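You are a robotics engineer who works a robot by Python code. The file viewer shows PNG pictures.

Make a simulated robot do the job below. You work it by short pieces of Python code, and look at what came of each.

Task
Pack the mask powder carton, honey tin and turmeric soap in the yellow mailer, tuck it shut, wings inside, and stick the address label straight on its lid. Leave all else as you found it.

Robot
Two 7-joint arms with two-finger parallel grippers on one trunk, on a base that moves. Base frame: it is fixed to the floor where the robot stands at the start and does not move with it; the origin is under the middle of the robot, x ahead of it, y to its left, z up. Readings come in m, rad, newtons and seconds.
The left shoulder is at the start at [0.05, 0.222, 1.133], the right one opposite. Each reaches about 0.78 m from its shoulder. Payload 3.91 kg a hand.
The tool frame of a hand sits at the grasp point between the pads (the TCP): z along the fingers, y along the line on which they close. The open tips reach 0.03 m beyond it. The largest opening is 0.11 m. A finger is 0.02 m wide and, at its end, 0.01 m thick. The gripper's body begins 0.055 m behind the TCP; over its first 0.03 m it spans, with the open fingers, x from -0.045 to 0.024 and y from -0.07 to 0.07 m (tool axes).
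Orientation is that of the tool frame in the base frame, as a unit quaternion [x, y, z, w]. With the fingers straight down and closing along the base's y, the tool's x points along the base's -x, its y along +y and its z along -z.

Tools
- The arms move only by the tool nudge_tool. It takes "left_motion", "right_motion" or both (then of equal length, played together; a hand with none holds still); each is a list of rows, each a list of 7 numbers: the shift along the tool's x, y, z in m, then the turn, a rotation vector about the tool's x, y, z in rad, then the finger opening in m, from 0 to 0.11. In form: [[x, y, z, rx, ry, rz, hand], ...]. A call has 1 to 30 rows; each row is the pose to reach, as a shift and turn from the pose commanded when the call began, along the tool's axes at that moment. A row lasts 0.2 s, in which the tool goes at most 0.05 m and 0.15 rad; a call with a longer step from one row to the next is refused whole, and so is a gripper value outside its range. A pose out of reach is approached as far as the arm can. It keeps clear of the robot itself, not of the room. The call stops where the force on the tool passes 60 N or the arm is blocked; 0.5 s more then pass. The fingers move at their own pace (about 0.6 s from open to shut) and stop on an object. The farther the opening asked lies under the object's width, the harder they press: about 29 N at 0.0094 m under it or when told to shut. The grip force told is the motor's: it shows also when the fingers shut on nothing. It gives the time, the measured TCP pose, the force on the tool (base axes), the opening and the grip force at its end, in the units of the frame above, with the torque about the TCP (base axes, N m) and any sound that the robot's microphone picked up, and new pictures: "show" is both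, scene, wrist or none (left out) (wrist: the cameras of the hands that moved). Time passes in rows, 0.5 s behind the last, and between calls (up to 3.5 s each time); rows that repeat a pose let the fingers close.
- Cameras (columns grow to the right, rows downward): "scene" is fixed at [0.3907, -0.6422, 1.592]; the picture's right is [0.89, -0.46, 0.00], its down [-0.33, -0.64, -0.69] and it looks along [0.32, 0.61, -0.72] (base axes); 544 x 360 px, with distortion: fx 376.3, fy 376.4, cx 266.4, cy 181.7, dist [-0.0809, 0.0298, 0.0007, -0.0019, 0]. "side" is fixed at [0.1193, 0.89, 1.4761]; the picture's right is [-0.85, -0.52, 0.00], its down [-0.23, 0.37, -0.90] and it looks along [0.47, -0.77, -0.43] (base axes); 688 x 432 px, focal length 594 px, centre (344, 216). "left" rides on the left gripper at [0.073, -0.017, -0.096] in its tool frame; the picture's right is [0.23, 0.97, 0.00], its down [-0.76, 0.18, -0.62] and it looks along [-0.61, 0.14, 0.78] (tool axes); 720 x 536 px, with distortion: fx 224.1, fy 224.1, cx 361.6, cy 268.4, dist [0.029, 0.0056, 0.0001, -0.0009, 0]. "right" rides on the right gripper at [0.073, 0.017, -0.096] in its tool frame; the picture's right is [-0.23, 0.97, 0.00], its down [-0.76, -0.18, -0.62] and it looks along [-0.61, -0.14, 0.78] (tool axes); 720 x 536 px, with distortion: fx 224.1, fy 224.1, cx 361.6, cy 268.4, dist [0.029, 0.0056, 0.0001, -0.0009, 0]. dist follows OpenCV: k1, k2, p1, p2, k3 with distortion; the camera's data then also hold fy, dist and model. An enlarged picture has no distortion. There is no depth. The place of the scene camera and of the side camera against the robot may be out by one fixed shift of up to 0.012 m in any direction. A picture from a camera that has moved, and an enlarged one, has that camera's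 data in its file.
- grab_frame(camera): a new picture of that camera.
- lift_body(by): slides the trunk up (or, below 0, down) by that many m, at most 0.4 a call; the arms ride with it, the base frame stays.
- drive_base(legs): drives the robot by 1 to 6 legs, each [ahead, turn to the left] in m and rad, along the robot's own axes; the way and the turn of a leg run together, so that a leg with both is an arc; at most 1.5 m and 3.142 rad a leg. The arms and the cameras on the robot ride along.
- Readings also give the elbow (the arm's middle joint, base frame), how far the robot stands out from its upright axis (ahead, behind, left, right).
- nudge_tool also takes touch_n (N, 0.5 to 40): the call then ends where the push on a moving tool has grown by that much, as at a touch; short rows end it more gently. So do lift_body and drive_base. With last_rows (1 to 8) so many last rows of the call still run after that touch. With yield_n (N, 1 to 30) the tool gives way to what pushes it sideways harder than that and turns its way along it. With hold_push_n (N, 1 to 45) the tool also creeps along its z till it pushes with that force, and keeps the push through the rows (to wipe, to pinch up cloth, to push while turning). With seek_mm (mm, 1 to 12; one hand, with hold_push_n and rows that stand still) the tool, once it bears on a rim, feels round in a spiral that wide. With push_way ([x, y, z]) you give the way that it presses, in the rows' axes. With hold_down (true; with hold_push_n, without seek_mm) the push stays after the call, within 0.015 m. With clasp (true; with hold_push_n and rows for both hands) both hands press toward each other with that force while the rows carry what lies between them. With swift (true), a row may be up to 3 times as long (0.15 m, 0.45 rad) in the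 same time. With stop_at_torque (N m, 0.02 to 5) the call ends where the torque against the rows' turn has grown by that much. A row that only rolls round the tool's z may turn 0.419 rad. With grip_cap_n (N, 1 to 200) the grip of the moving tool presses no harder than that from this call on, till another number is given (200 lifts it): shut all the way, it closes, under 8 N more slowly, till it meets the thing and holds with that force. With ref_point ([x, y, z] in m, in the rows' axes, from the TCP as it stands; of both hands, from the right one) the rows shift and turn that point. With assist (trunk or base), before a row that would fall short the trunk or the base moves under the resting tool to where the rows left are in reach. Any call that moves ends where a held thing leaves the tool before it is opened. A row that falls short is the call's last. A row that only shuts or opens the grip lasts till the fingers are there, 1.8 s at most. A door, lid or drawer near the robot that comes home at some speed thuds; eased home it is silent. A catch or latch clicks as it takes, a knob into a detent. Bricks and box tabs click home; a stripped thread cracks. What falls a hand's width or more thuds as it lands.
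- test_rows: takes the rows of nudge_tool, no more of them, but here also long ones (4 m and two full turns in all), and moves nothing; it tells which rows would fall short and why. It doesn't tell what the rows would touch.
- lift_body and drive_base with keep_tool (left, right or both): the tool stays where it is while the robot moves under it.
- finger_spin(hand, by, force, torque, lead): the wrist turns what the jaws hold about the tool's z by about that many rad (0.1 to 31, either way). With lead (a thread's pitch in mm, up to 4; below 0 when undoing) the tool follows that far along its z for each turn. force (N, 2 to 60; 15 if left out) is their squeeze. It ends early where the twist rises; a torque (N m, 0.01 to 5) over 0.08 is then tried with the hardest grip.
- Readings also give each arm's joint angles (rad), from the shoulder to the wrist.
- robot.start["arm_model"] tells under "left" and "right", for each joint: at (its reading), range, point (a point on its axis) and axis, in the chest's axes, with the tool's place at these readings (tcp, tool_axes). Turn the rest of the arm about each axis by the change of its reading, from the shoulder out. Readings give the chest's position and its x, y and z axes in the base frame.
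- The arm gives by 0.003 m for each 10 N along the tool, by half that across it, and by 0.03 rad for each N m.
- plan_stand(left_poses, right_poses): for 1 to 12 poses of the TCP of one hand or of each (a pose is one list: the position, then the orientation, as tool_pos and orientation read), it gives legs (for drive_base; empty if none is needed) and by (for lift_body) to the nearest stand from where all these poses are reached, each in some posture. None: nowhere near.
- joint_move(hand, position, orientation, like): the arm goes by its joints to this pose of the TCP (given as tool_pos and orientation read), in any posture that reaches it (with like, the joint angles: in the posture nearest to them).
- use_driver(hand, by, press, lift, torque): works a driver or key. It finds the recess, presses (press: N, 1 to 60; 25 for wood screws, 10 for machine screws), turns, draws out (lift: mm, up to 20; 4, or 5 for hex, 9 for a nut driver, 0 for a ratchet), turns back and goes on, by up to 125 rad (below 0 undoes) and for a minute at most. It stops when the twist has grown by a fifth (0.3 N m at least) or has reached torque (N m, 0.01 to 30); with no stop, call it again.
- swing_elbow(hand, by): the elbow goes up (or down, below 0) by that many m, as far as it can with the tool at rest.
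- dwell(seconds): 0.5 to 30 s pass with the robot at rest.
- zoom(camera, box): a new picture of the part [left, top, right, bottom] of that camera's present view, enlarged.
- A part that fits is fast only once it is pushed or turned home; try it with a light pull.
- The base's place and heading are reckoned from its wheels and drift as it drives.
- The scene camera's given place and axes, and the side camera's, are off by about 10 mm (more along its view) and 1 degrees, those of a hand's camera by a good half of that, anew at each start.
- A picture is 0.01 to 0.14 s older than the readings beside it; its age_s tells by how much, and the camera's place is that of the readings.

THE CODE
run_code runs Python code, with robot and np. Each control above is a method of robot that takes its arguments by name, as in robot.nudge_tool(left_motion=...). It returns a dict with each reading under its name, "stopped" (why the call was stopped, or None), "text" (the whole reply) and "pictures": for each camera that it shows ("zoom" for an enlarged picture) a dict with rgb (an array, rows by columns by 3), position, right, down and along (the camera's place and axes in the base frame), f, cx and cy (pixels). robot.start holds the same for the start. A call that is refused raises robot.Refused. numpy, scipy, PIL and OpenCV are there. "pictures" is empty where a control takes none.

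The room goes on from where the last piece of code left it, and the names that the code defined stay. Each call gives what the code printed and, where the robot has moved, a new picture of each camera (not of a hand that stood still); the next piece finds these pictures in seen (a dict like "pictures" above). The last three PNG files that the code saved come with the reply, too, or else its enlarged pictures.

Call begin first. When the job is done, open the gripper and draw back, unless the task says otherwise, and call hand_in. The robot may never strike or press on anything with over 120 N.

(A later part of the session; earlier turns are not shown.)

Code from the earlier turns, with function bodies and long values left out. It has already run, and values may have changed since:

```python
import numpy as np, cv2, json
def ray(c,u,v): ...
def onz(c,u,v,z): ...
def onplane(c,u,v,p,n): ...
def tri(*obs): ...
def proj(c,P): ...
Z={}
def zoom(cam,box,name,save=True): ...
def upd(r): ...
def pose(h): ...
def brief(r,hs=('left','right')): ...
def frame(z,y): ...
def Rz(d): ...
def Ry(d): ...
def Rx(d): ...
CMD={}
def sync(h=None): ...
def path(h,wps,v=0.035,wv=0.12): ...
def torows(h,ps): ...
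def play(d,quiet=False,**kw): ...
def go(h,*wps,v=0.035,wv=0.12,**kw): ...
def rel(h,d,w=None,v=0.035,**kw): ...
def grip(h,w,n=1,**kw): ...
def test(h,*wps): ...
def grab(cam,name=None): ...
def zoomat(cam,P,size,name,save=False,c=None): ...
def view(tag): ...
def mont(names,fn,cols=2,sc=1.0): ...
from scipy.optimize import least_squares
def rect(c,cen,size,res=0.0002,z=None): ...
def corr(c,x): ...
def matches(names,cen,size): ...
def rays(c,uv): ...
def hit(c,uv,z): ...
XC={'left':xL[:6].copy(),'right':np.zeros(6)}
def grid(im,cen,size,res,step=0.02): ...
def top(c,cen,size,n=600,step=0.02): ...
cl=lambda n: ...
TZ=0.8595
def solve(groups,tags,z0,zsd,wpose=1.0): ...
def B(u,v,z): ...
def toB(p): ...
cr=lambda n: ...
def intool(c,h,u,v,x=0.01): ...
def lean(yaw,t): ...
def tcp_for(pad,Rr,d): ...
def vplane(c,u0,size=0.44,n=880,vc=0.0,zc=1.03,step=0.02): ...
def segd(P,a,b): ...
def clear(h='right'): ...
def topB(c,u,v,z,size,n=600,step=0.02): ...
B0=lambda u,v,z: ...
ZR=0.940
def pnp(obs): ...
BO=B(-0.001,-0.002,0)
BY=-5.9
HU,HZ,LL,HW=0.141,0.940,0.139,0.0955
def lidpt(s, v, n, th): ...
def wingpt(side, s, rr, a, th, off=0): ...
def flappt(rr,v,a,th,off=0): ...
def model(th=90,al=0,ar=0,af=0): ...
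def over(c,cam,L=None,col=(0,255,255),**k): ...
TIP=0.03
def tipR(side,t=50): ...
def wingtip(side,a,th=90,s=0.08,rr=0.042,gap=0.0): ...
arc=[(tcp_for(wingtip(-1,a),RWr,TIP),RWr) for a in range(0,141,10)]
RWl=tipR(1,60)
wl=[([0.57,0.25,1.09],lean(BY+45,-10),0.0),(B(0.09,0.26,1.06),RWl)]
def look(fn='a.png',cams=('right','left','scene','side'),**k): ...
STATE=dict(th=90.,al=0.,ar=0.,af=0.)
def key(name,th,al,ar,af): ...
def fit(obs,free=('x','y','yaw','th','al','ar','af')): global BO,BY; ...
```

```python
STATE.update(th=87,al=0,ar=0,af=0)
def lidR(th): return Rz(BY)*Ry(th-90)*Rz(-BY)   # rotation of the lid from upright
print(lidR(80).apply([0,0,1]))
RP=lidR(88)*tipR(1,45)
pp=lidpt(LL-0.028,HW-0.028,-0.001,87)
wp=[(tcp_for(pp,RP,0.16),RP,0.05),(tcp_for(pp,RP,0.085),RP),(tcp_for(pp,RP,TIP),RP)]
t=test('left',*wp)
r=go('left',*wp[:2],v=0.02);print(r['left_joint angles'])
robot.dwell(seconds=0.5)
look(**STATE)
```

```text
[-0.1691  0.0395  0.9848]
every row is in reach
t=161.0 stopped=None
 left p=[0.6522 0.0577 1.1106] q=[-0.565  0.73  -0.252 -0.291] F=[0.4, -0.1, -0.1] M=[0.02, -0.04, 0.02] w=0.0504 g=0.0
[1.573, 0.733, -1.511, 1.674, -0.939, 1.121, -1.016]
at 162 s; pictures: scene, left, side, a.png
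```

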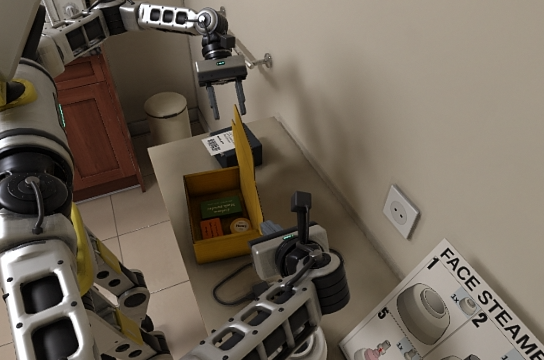

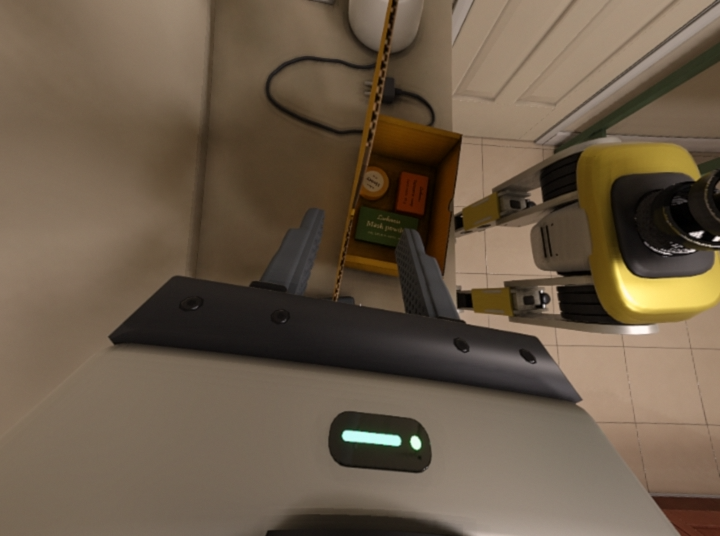

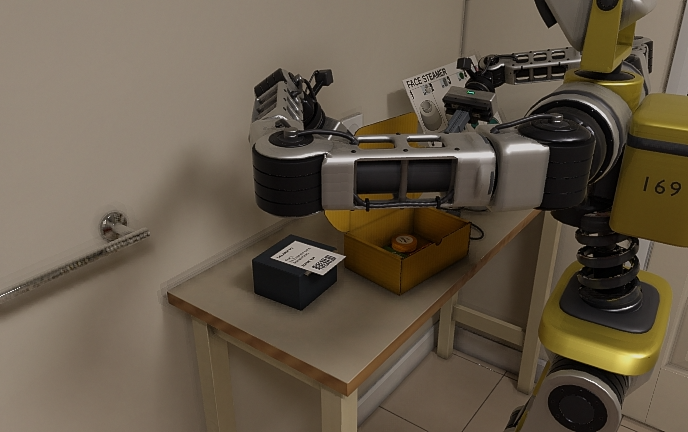

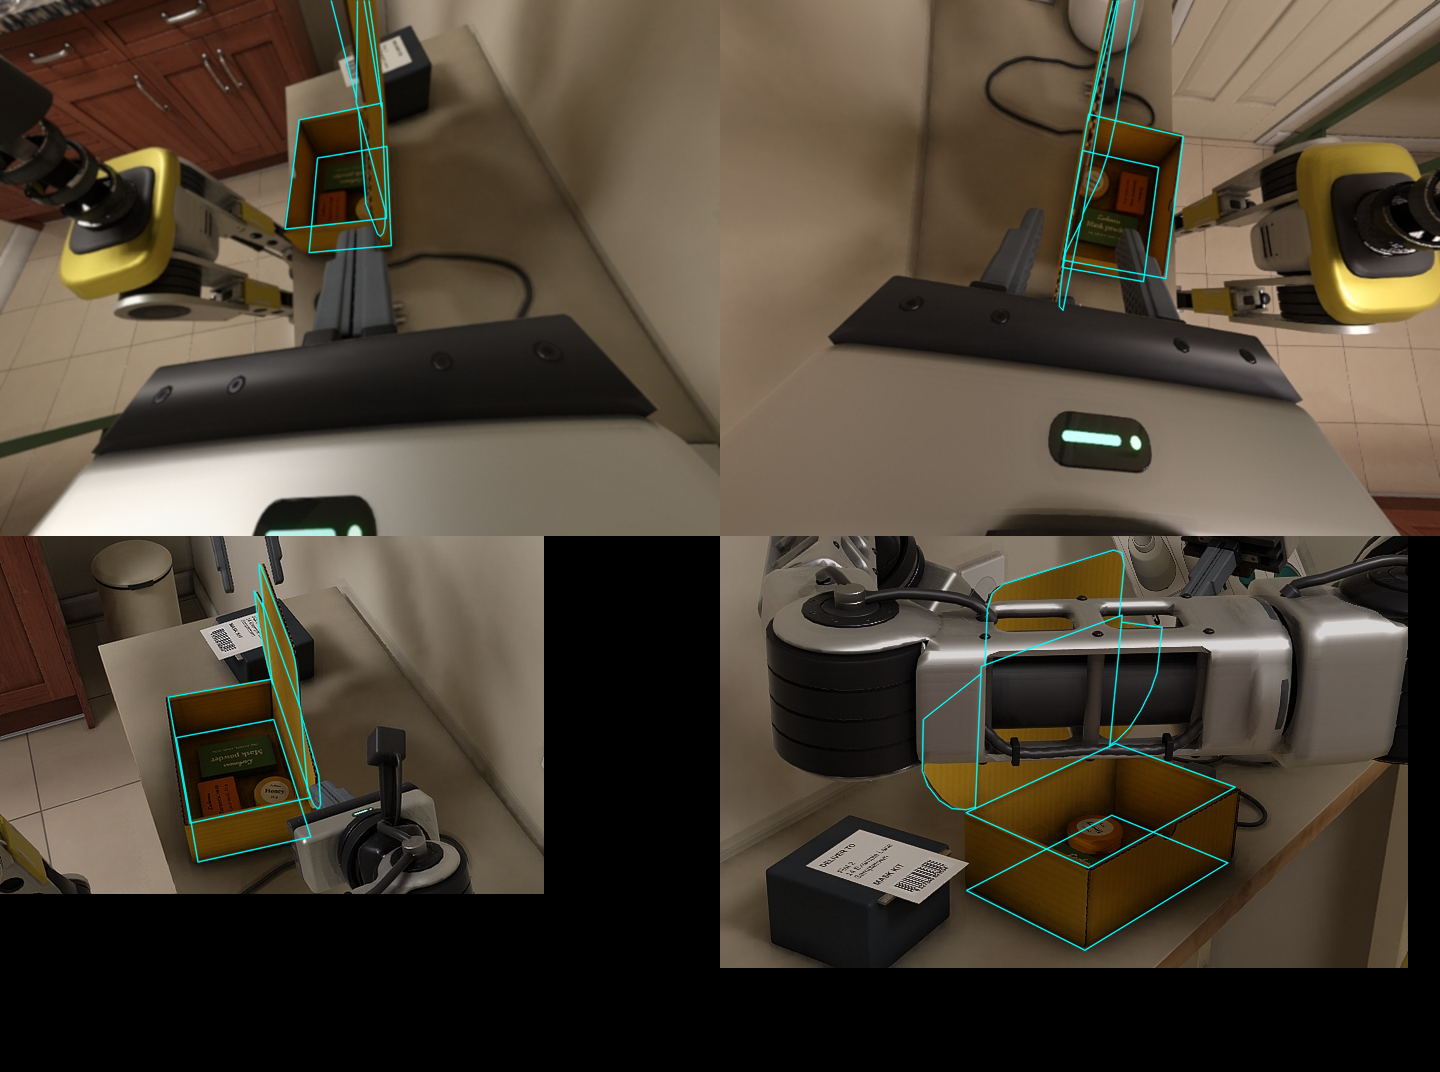

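```python
ZR=0.941;HZ=0.941;HU=0.1405
fit([('vr','right','FL',300,120),('vr','right','FR',284,231),('vl','left','FR',462,135),('vl','left','BR',377,114),('vl','left','FL',445,275),('vd','side','FL',367,326),('vd','side','FR',519,253),('vd','side','fl',365,410),('vs','scene','FL',167,163),('vs','scene','FR',186,290)],free=('x','y','yaw'))
STATE.update(th=89)
RP=lidR(89)*tipR(1,45)
pp=lidpt(LL-0.027,HW-0.027,-0.0015,89)
r=go('left',(tcp_for(pp,RP,0.07),RP,0.03),v=0.01)
r=go('left',(tcp_for(pp,RP,TIP),RP,0.03),v=0.005,touch_n=3)
look(**STATE)
```

```text
{'x': 0.4929, 'y': -0.0404, 'yaw': -14.4531, 'th': 87.0, 'al': 0.0, 'ar': 0.0, 'af': 0.0}
[-1.9 -0.6 -3.3 -1.5  5.7 -0.7 -8.  -5.4  0.2  1.7  1.4  2.4  0.5 -2.6  0.1  1.9  2.1 -2.4  0.6 -1.9]
t=162.4 stopped=None
 left p=[0.6554 0.0403 1.1021] q=[-0.561  0.734 -0.24  -0.299] F=[0.1, 0.1, 0.4] M=[0.0, 0.02, 0.04] w=0.0301 g=0.6
t=164.4 stopped=None
 left p=[0.6484 0.0136 1.0736] q=[-0.561  0.734 -0.241 -0.298] F=[0.1, -0.6, -0.2] M=[0.0, 0.01, 0.01] w=0.0301 g=0.0
at 164 s; pictures: scene, left, side, a.png
```

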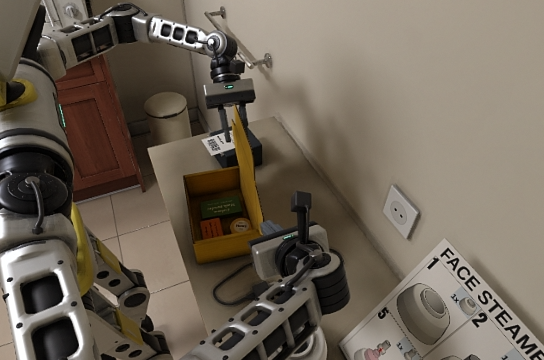

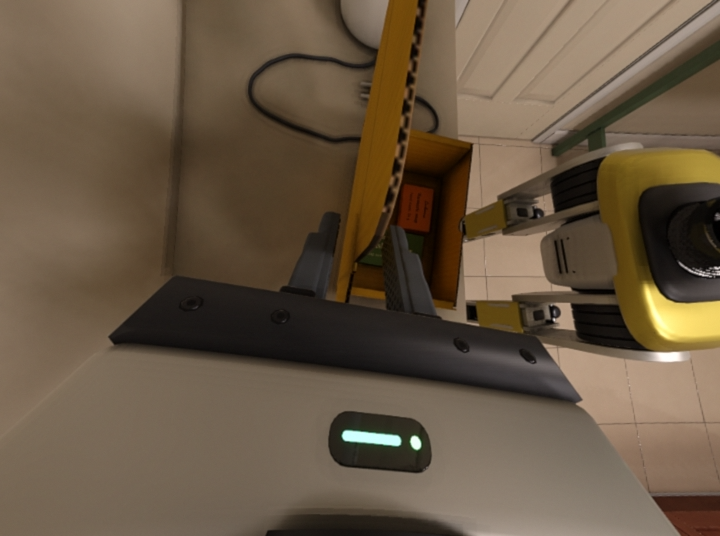

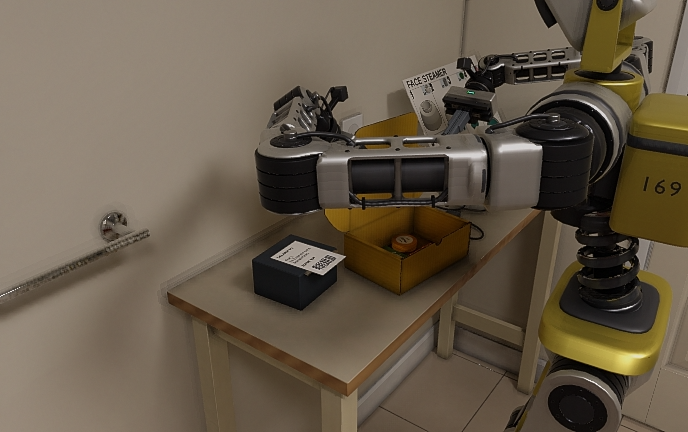

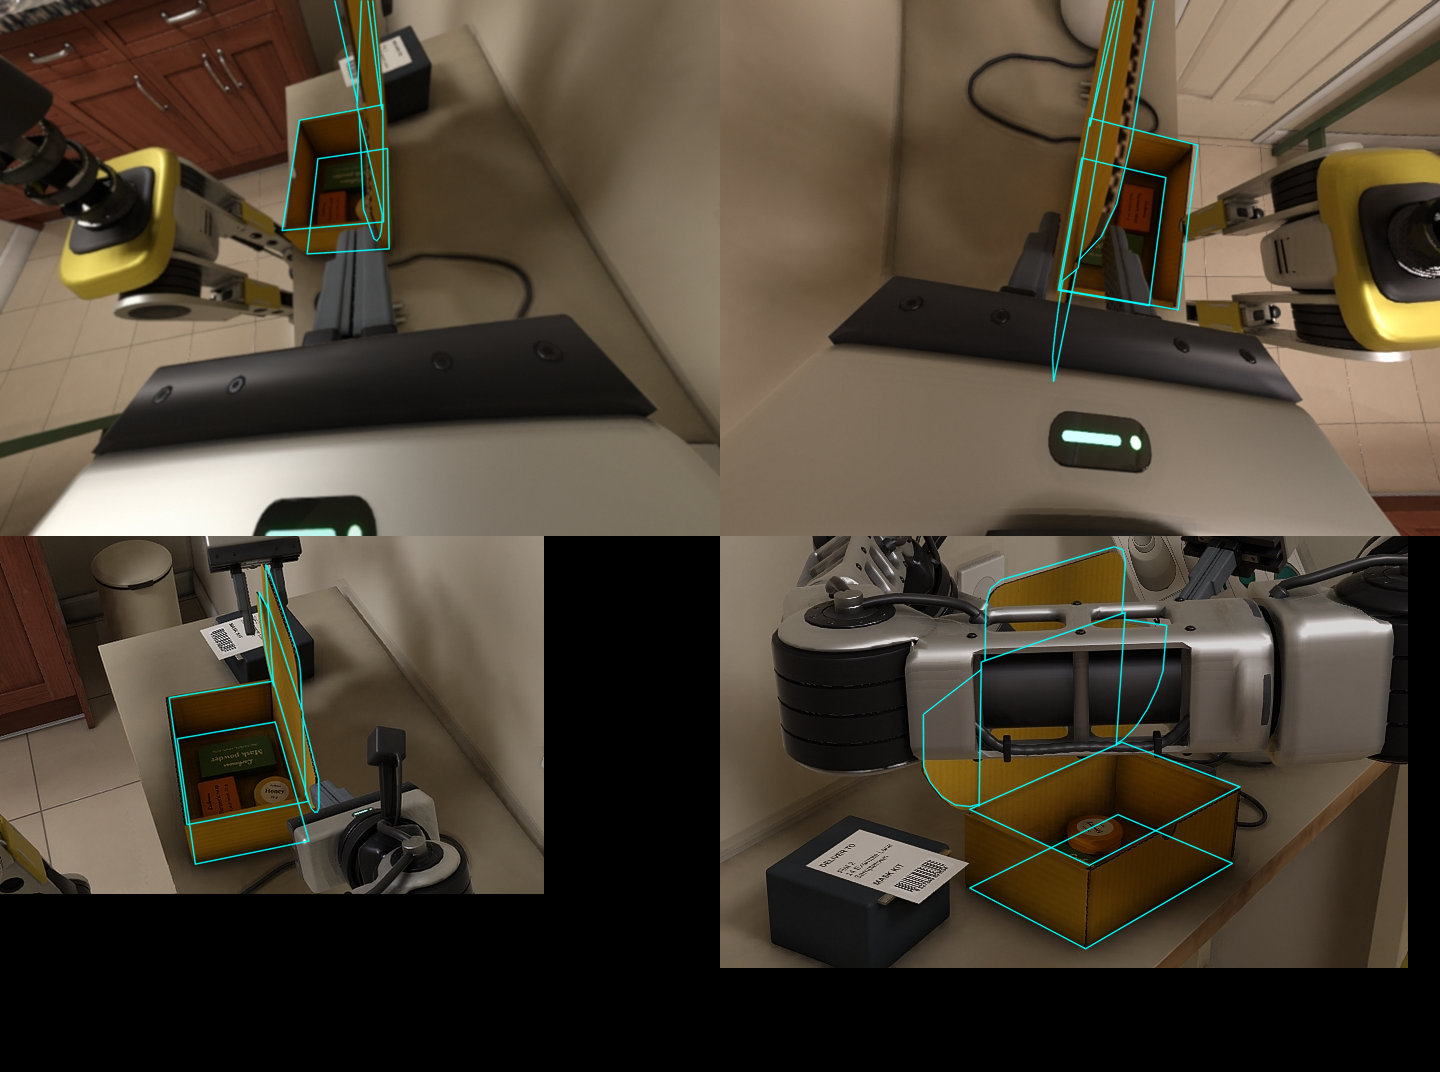

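```python
r=grip('left',0.0,3,grip_cap_n=200)
def movebox(h,newO,newY,v=0.004,wv=0.02):
    global BO,BY
    p,Rr=CMD[h]; q=toB(p); dR=Rz(newY-BY); BO=np.array([*newO,0]);BY=newY
    return go(h,(B(*q),dR*Rr),v=v,wv=wv)
r=movebox('left',(0.511,-0.050),-4.8)
robot.dwell(seconds=0.5)
look(**STATE)
```

```text
t=165.4 stopped=None
 left p=[0.6486 0.0136 1.0736] q=[-0.561  0.734 -0.243 -0.297] F=[0.2, -0.1, 0.5] M=[-0.05, -0.02, 0.02] w=0.0025 g=29.2
t=167.6 stopped=None
 left p=[0.6567 0.0287 1.0737] q=[-0.62   0.684 -0.265 -0.277] F=[-1.5, 0.4, -0.5] M=[0.16, 0.05, -0.06] w=0.0025 g=28.9
at 168 s; pictures: scene, left, side, a.png
```

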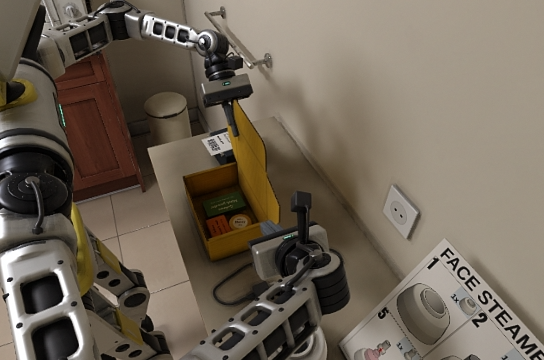

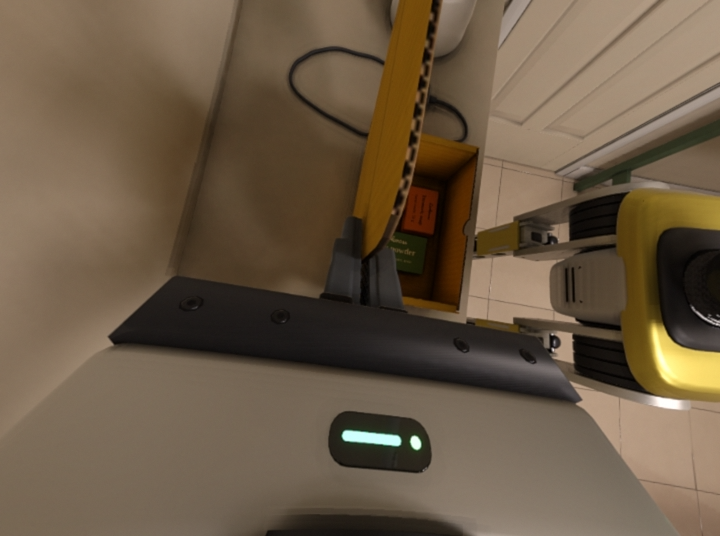

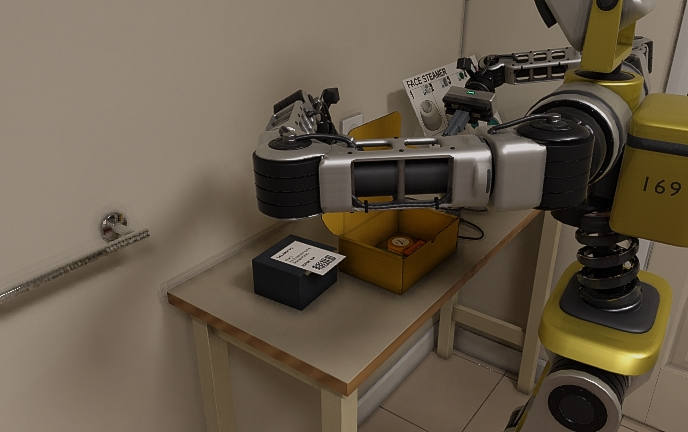

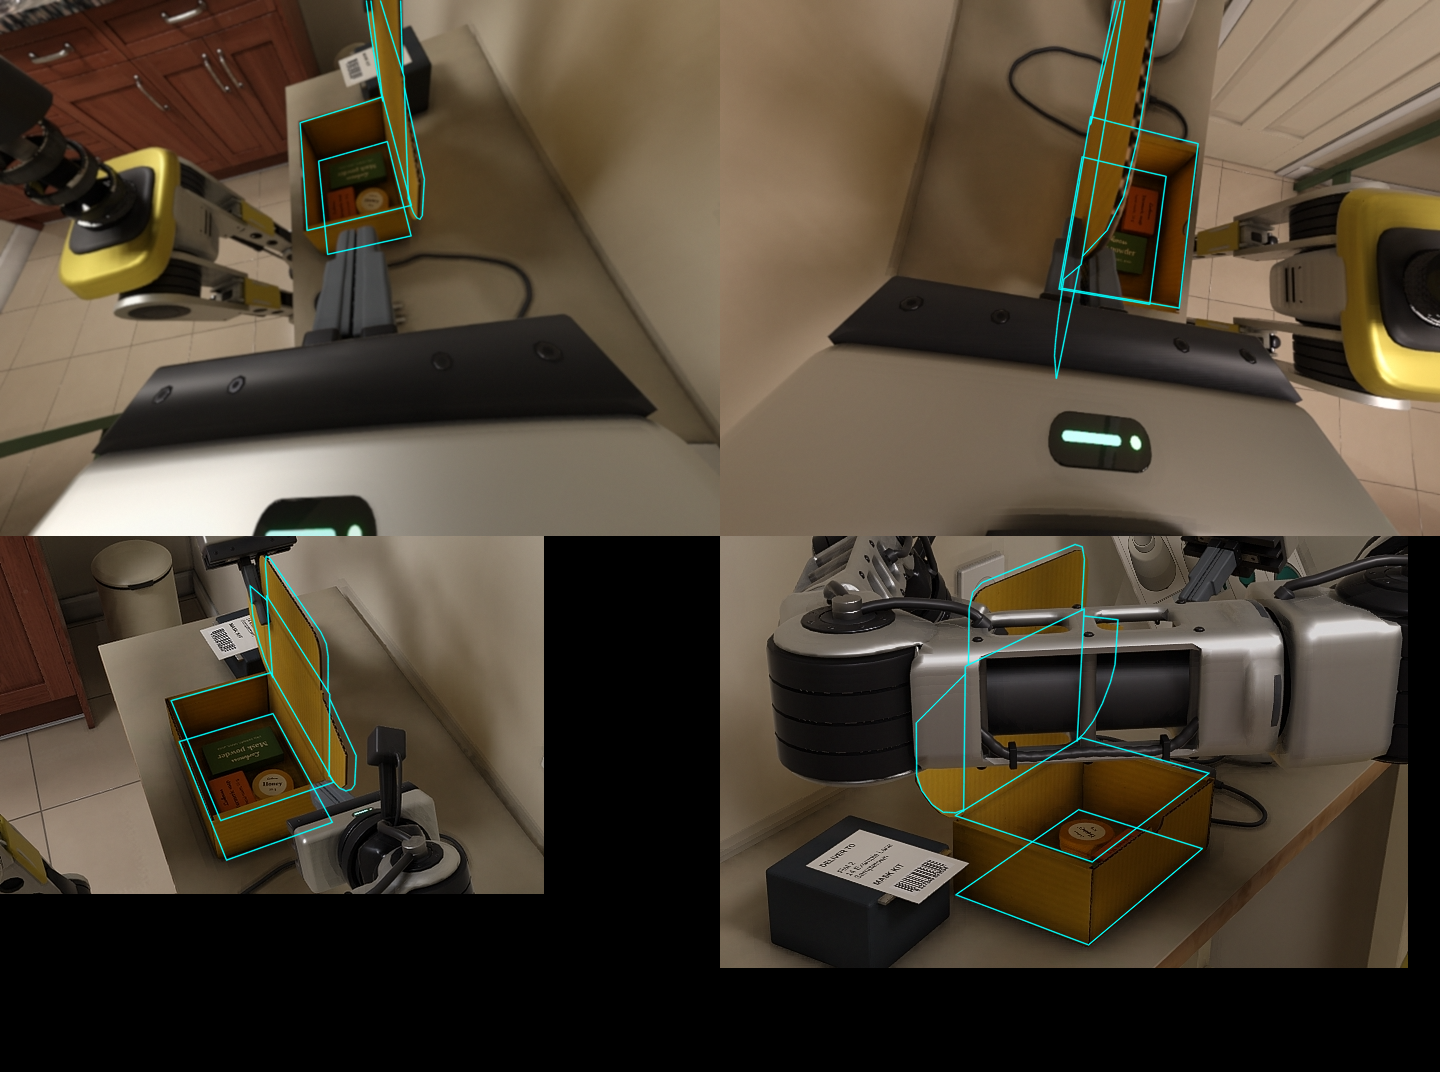

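```python
BO=np.array([0.507,-0.049,0]);BY=-6.0
RWr=tipR(-1,55)
p0=wingtip(-1,0,th=89,rr=0.046,gap=0.012)
r=go('right',(tcp_for(p0+Rz(BY).apply([0,-0.06,0.03]),RWr,TIP),RWr),v=0.02)
r=go('right',(tcp_for(p0,RWr,TIP),RWr),v=0.01)
arc=[(tcp_for(wingtip(-1,a,th=89,rr=0.046),RWr,TIP),RWr) for a in range(0,171,10)]
r=go('right',*arc[:8],v=0.004);brief(r,['left'])
STATE.update(ar=70);look(**STATE)
```

```text
t=169.4 stopped=None
 right p=[ 0.6431 -0.2922  1.0682] q=[ 0.658  0.593  0.345 -0.31 ] F=[0.3, 0.0, -0.4] M=[0.02, 0.0, 0.0] w=0.0000 g=0.0
t=171.2 stopped=None
 right p=[ 0.6505 -0.2291  1.0381] q=[ 0.66   0.594  0.343 -0.307] F=[0.5, 0.5, -0.2] M=[0.02, -0.04, 0.01] w=0.0000 g=0.0
t=175.9 stopped=None
 right p=[ 0.5895 -0.2071  1.0367] q=[ 0.662  0.592  0.345 -0.305] F=[1.6, -0.6, 0.1] M=[-0.07, -0.07, -0.08] w=0.0000 g=0.1
t=175.9 stopped=None
 left p=[0.6549 0.0284 1.0737] q=[-0.615  0.689 -0.262 -0.281] F=[-2.7, 1.1, -0.3] M=[0.14, 0.1, -0.55] w=0.0025 g=29.2
at 176 s; pictures: scene, right, side, a.png
```

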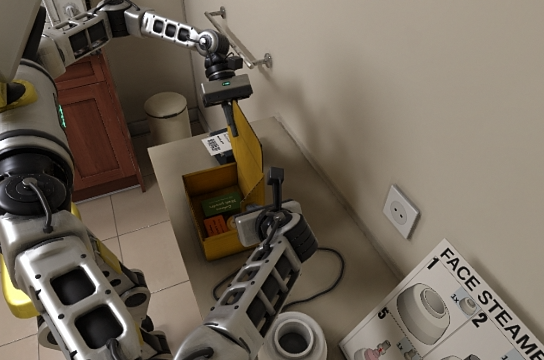

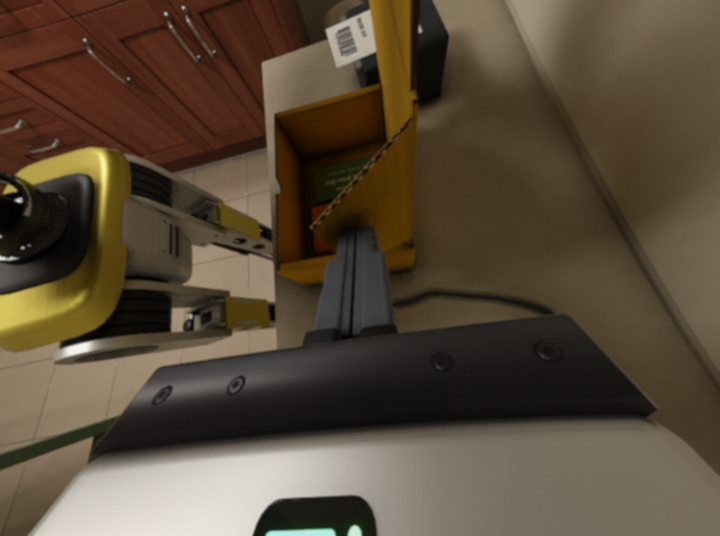

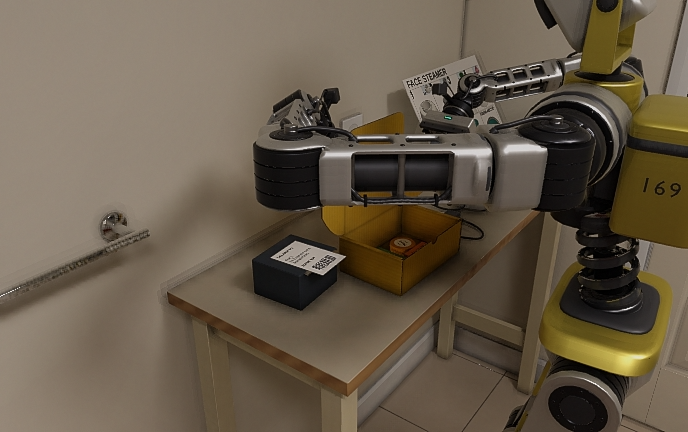

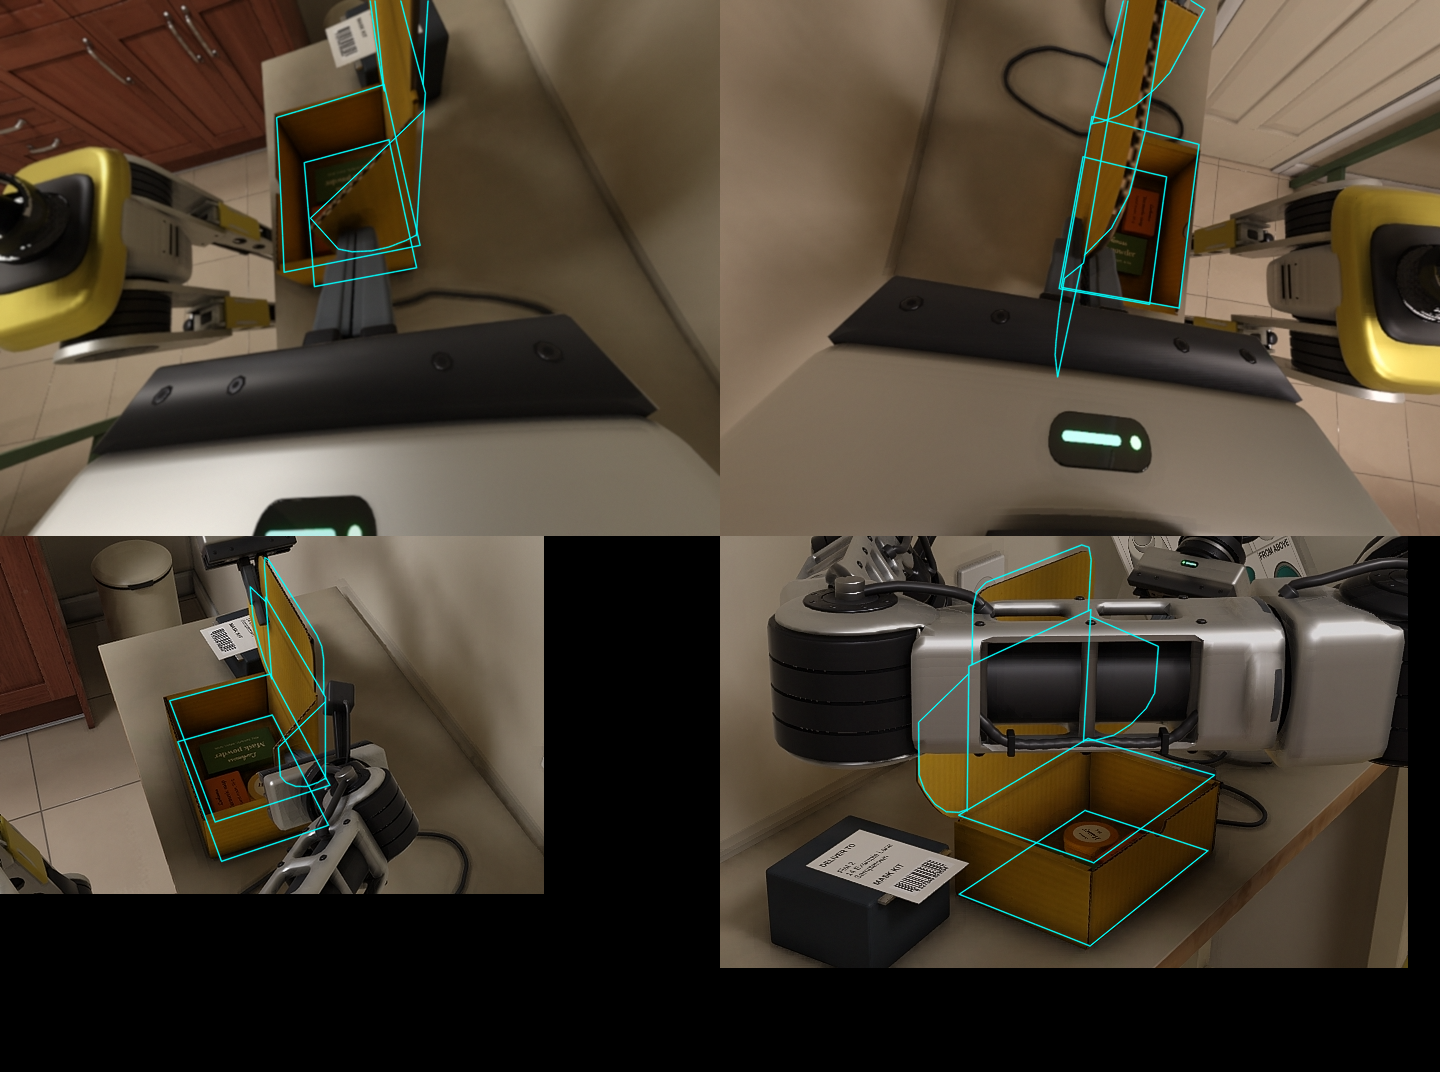

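```python
BY=-6.8;BO=np.array([0.505,-0.047,0])
arc=[(tcp_for(wingtip(-1,a,th=89,rr=0.046),RWr,TIP),RWr) for a in range(0,171,5)]
r=go('right',*arc[16:28],v=0.005);brief(r,['left'])
STATE.update(ar=135);look('b.png',cams=('right','left'),**STATE)
r=go('right',*arc[26:17:-1],v=0.006)
r=go('right',(CMD['right'][0]+Rz(BY).apply([0,-0.05,0.02]),None),v=0.008);brief(r,['left'])
robot.dwell(seconds=1)
STATE.update(ar=90);look(**STATE)
```

```text
t=179.1 stopped=None
 right p=[ 0.5886 -0.1567  1.0369] q=[ 0.661  0.593  0.342 -0.306] F=[-0.2, -1.8, -0.4] M=[-0.02, -0.02, -0.07] w=0.0000 g=0.4
t=179.1 stopped=None
 left p=[0.6569 0.0299 1.0738] q=[-0.619  0.686 -0.263 -0.278] F=[-1.5, 3.9, 0.0] M=[-0.03, 0.16, -0.35] w=0.0025 g=29.2
t=181.3 stopped=None
 right p=[ 0.5805 -0.1868  1.0369] q=[ 0.661  0.592  0.344 -0.307] F=[-0.9, 0.1, -0.2] M=[0.02, -0.03, 0.02] w=0.0000 g=0.0
t=183.1 stopped=None
 right p=[ 0.5742 -0.2356  1.0562] q=[ 0.66   0.593  0.344 -0.307] F=[0.7, 0.7, 0.3] M=[0.03, 0.0, -0.02] w=0.0000 g=0.1
t=183.1 stopped=None
 left p=[0.6555 0.0292 1.0735] q=[-0.621  0.684 -0.265 -0.277] F=[0.4, 0.0, 0.4] M=[0.04, 0.04, -0.06] w=0.0025 g=28.8
at 184 s; pictures: scene, right, side, b.png, a.png
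```

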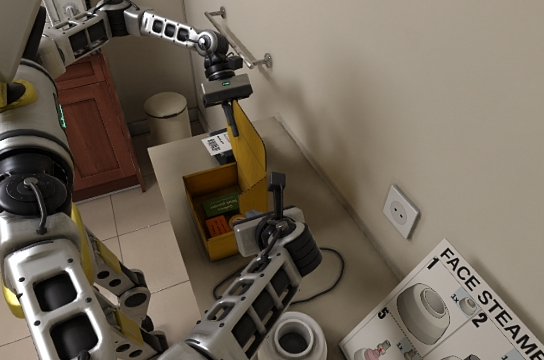

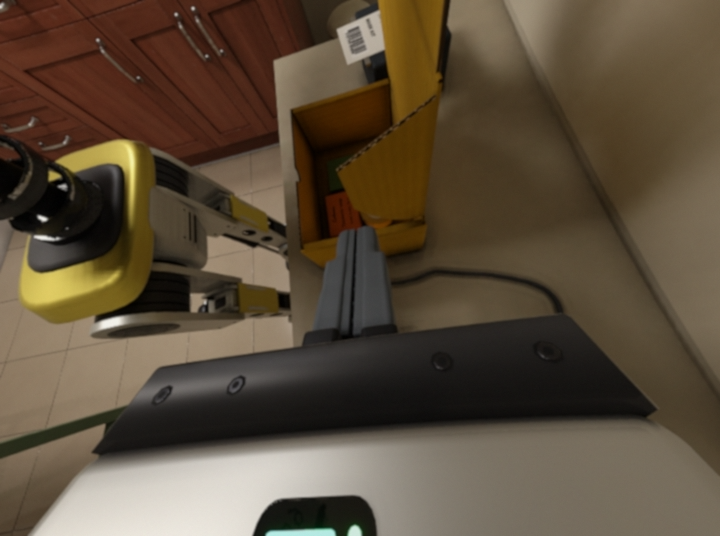

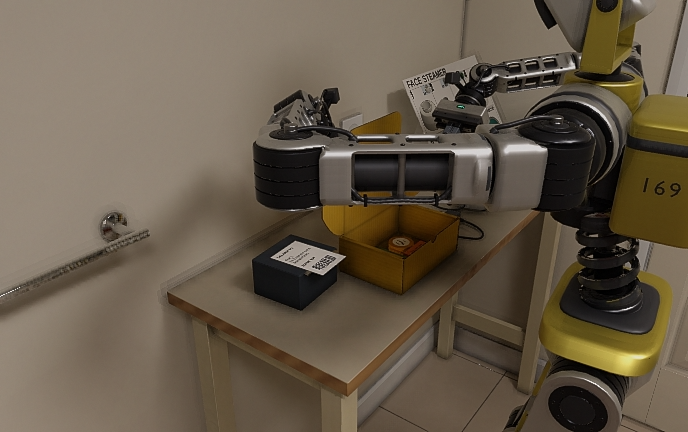

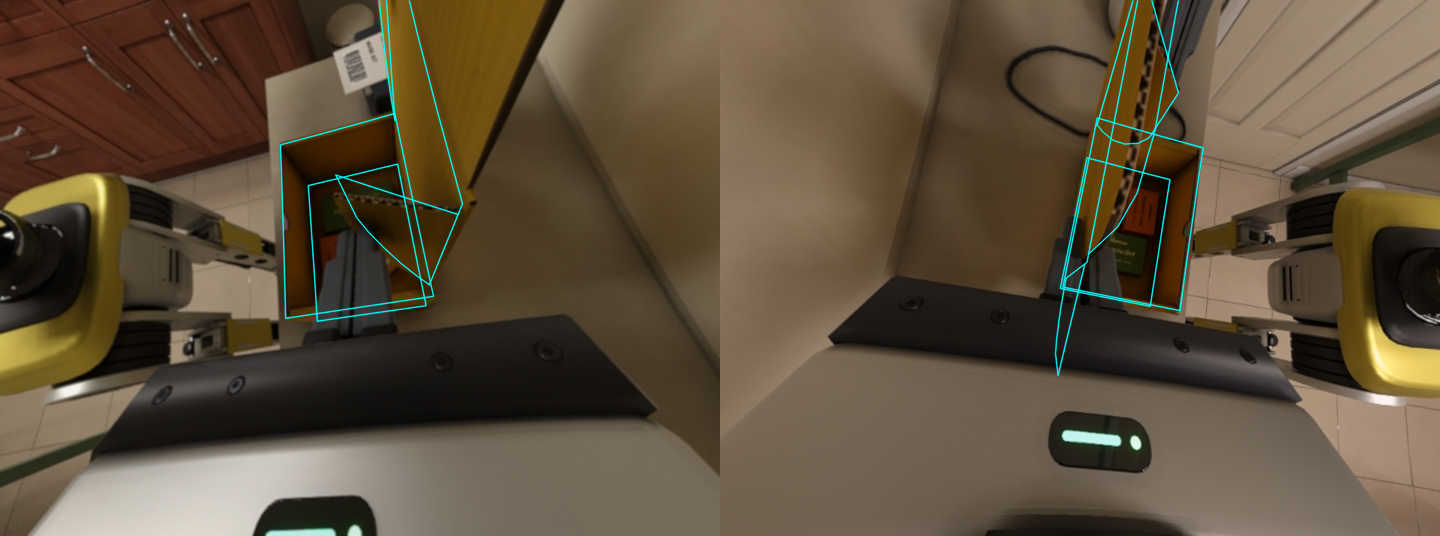

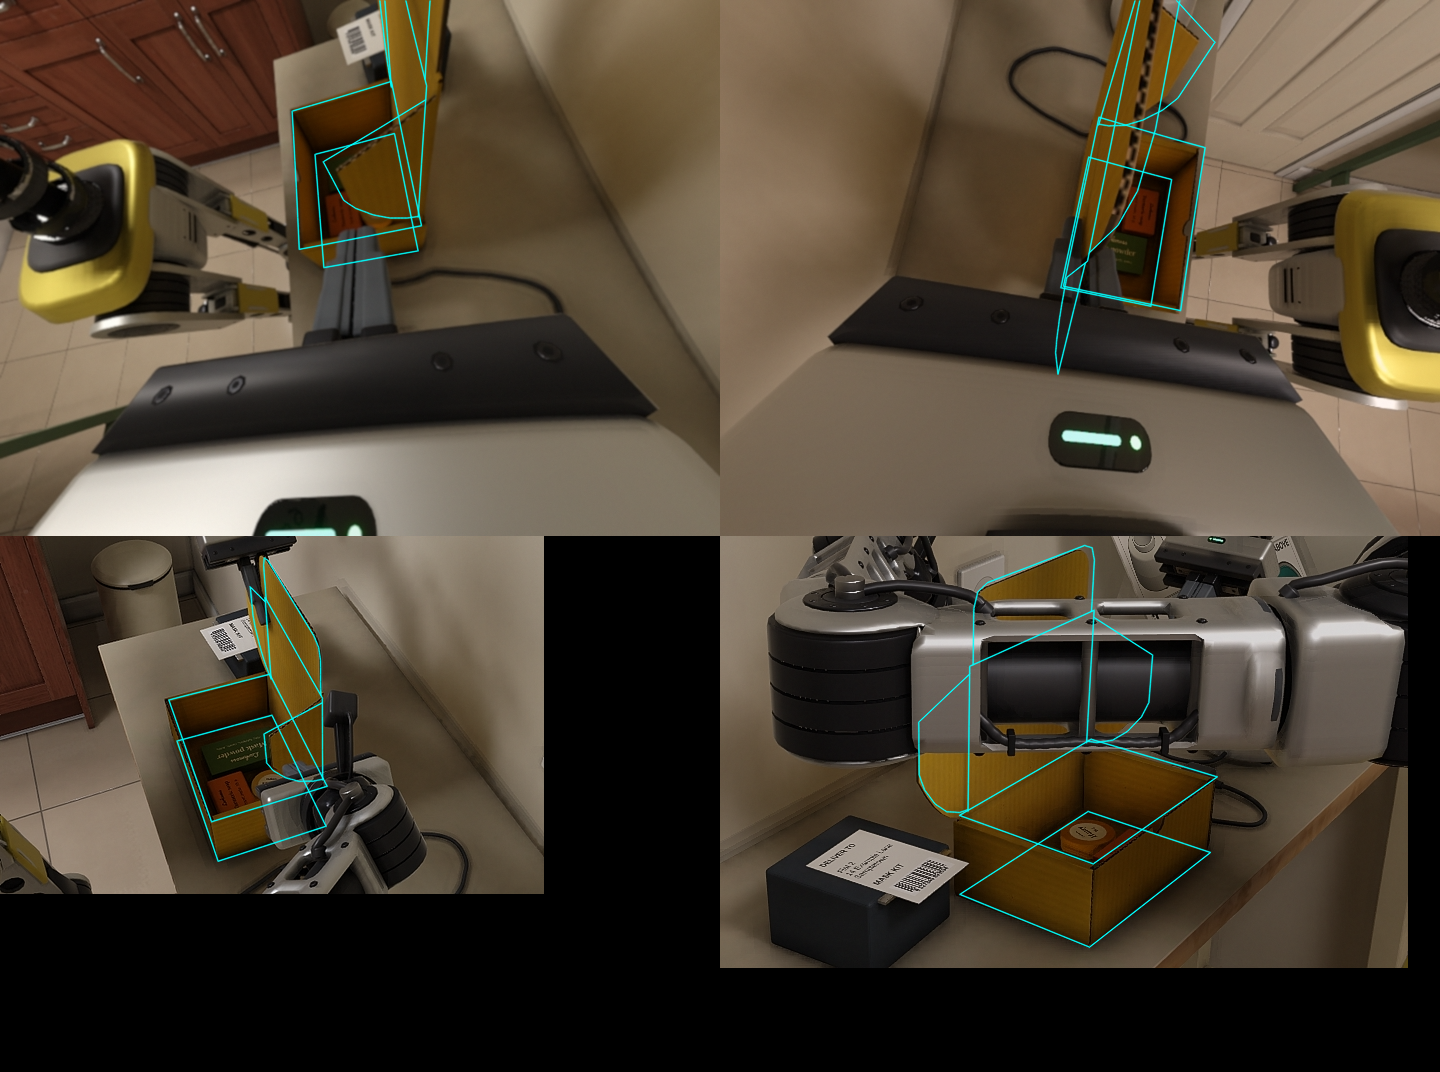

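```python
BO=np.array([0.5065,-0.0485,0]);BY=-5.6
r=grip('left',0.03,2)
RP2=lidR(89)*tipR(1,58)
pp2=lidpt(0.093,HW-0.017,-0.0015,89)
r=go('left',(CMD['left'][0]-CMD['left'][1].apply([0,0,0.03]),None),v=0.008)
r=go('left',(tcp_for(pp2,RP2,0.055),RP2),v=0.008,wv=0.05)
r=go('left',(tcp_for(pp2,RP2,TIP),RP2),v=0.003,touch_n=2.5)
robot.dwell(seconds=0.5)
STATE.update(ar=86);look(**STATE)
```

```text
t=184.8 stopped=None
 left p=[0.6555 0.0291 1.0734] q=[-0.621  0.684 -0.265 -0.277] F=[-0.1, 0.6, -0.3] M=[-0.01, 0.03, 0.0] w=0.0305 g=0.1
t=186.1 stopped=None
 left p=[0.6586 0.0492 1.0956] q=[-0.621  0.683 -0.266 -0.277] F=[-1.1, 0.2, -0.3] M=[-0.01, -0.01, 0.02] w=0.0305 g=0.1
t=187.6 stopped=None
 left p=[0.6565 0.0631 1.0625] q=[-0.582  0.653 -0.331 -0.354] F=[-0.8, -0.1, 0.3] M=[0.0, -0.03, 0.02] w=0.0305 g=0.1
t=189.7 stopped=None
 left p=[0.6531 0.0438 1.0512] q=[-0.582  0.653 -0.33  -0.354] F=[-0.4, 0.3, 0.5] M=[-0.01, 0.04, 0.01] w=0.0305 g=0.1
at 190 s; pictures: scene, left, side, a.png
```

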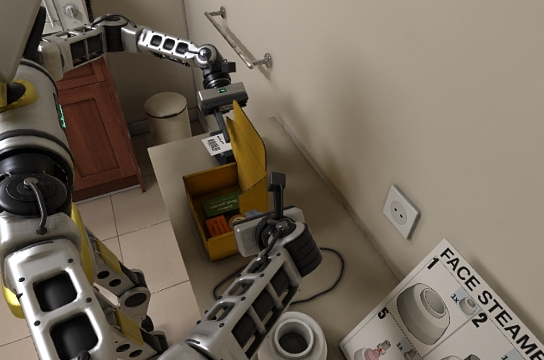

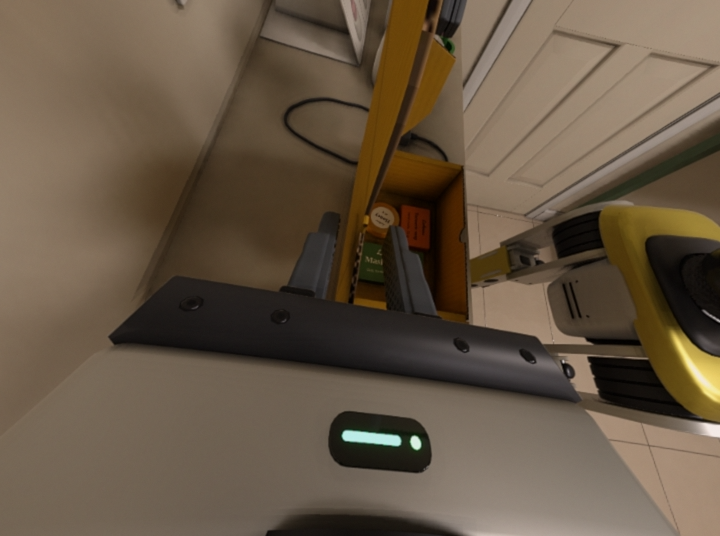

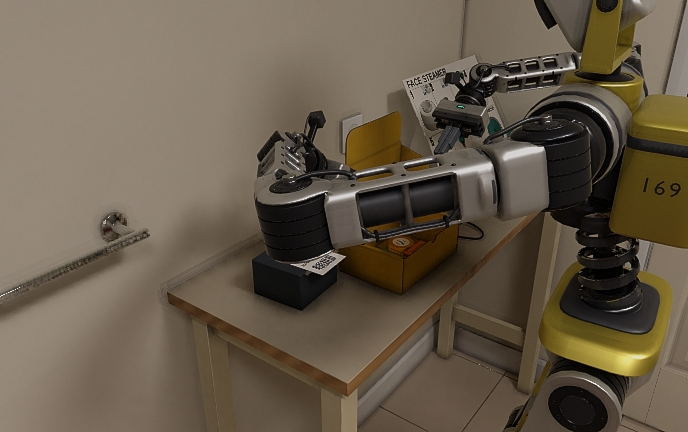

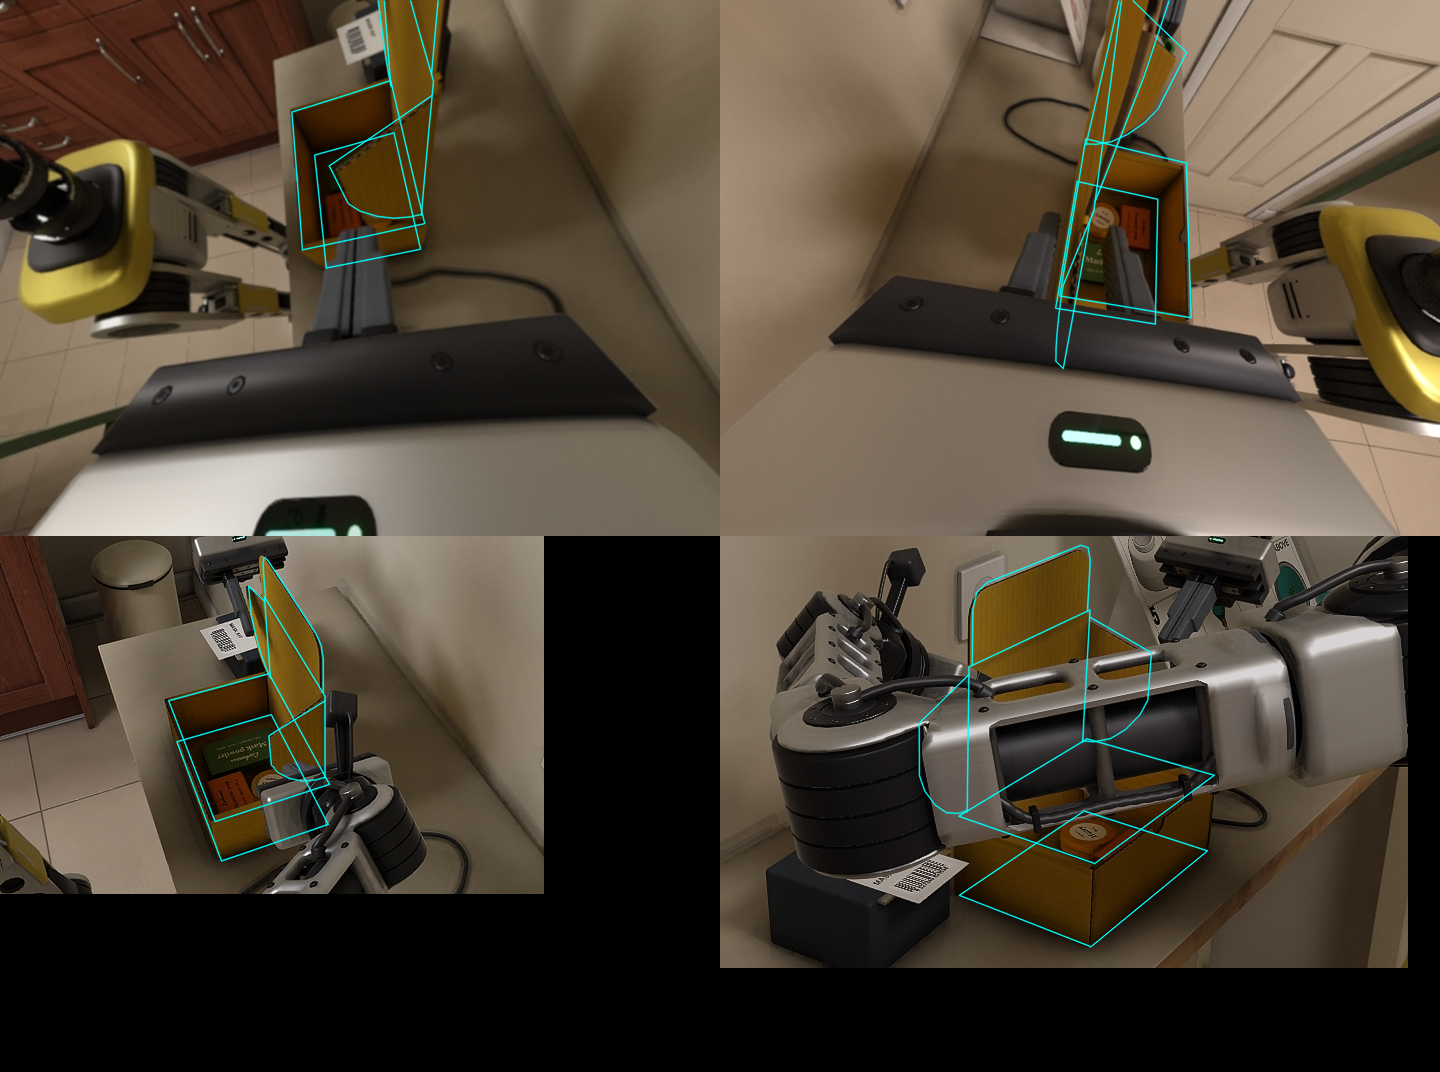

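```python
r=grip('left',0.0,3)
def flapR(a): return tipR(-1,float(np.interp(a,[0,30,90,180],[38,35,12,10])))
def flaptip(a,th=89,rr=0.055,v=0.015,gap=0.0):
    t=np.radians(np.interp(a,[0,30,90,180],[38,35,12,10])); ar=np.radians(a+90-th)
    return flappt(rr,v,a,th,0.003+0.009*abs(np.cos(ar))+0.01*np.sin(t)*abs(np.sin(ar))+gap)
p0=flaptip(0,gap=0.015)
wp=[(tcp_for(B(0.12,-0.19,1.09),RWr,TIP),RWr),(tcp_for(B(0.175,-0.15,1.135),flapR(0),TIP),flapR(0)),(tcp_for(p0,flapR(0),TIP),flapR(0))]
farc={a:(tcp_for(flaptip(a),flapR(a),TIP),flapR(a)) for a in range(0,161,5)}
t=test('right',*wp,*[farc[a] for a in range(0,151,10)])
r=go('right',*wp,v=0.02);print(r['right_joint angles'])
look(**STATE)
```

```text
t=191.2 stopped=None
 left p=[0.6533 0.0438 1.0517] q=[-0.582  0.653 -0.331 -0.354] F=[1.8, 0.4, 0.1] M=[-0.04, -0.05, 0.03] w=0.0024 g=29.2
every row is in reach
t=195.3 stopped=None
 right p=[ 0.6686 -0.0685  1.158 ] q=[ 0.701  0.633  0.244 -0.218] F=[-0.3, 0.1, 0.8] M=[-0.01, 0.0, 0.02] w=0.0000 g=0.1
[1.573, 0.757, -1.311, 1.758, -1.229, 1.227, -0.471]
at 195 s; pictures: scene, right, left, side, a.png
```

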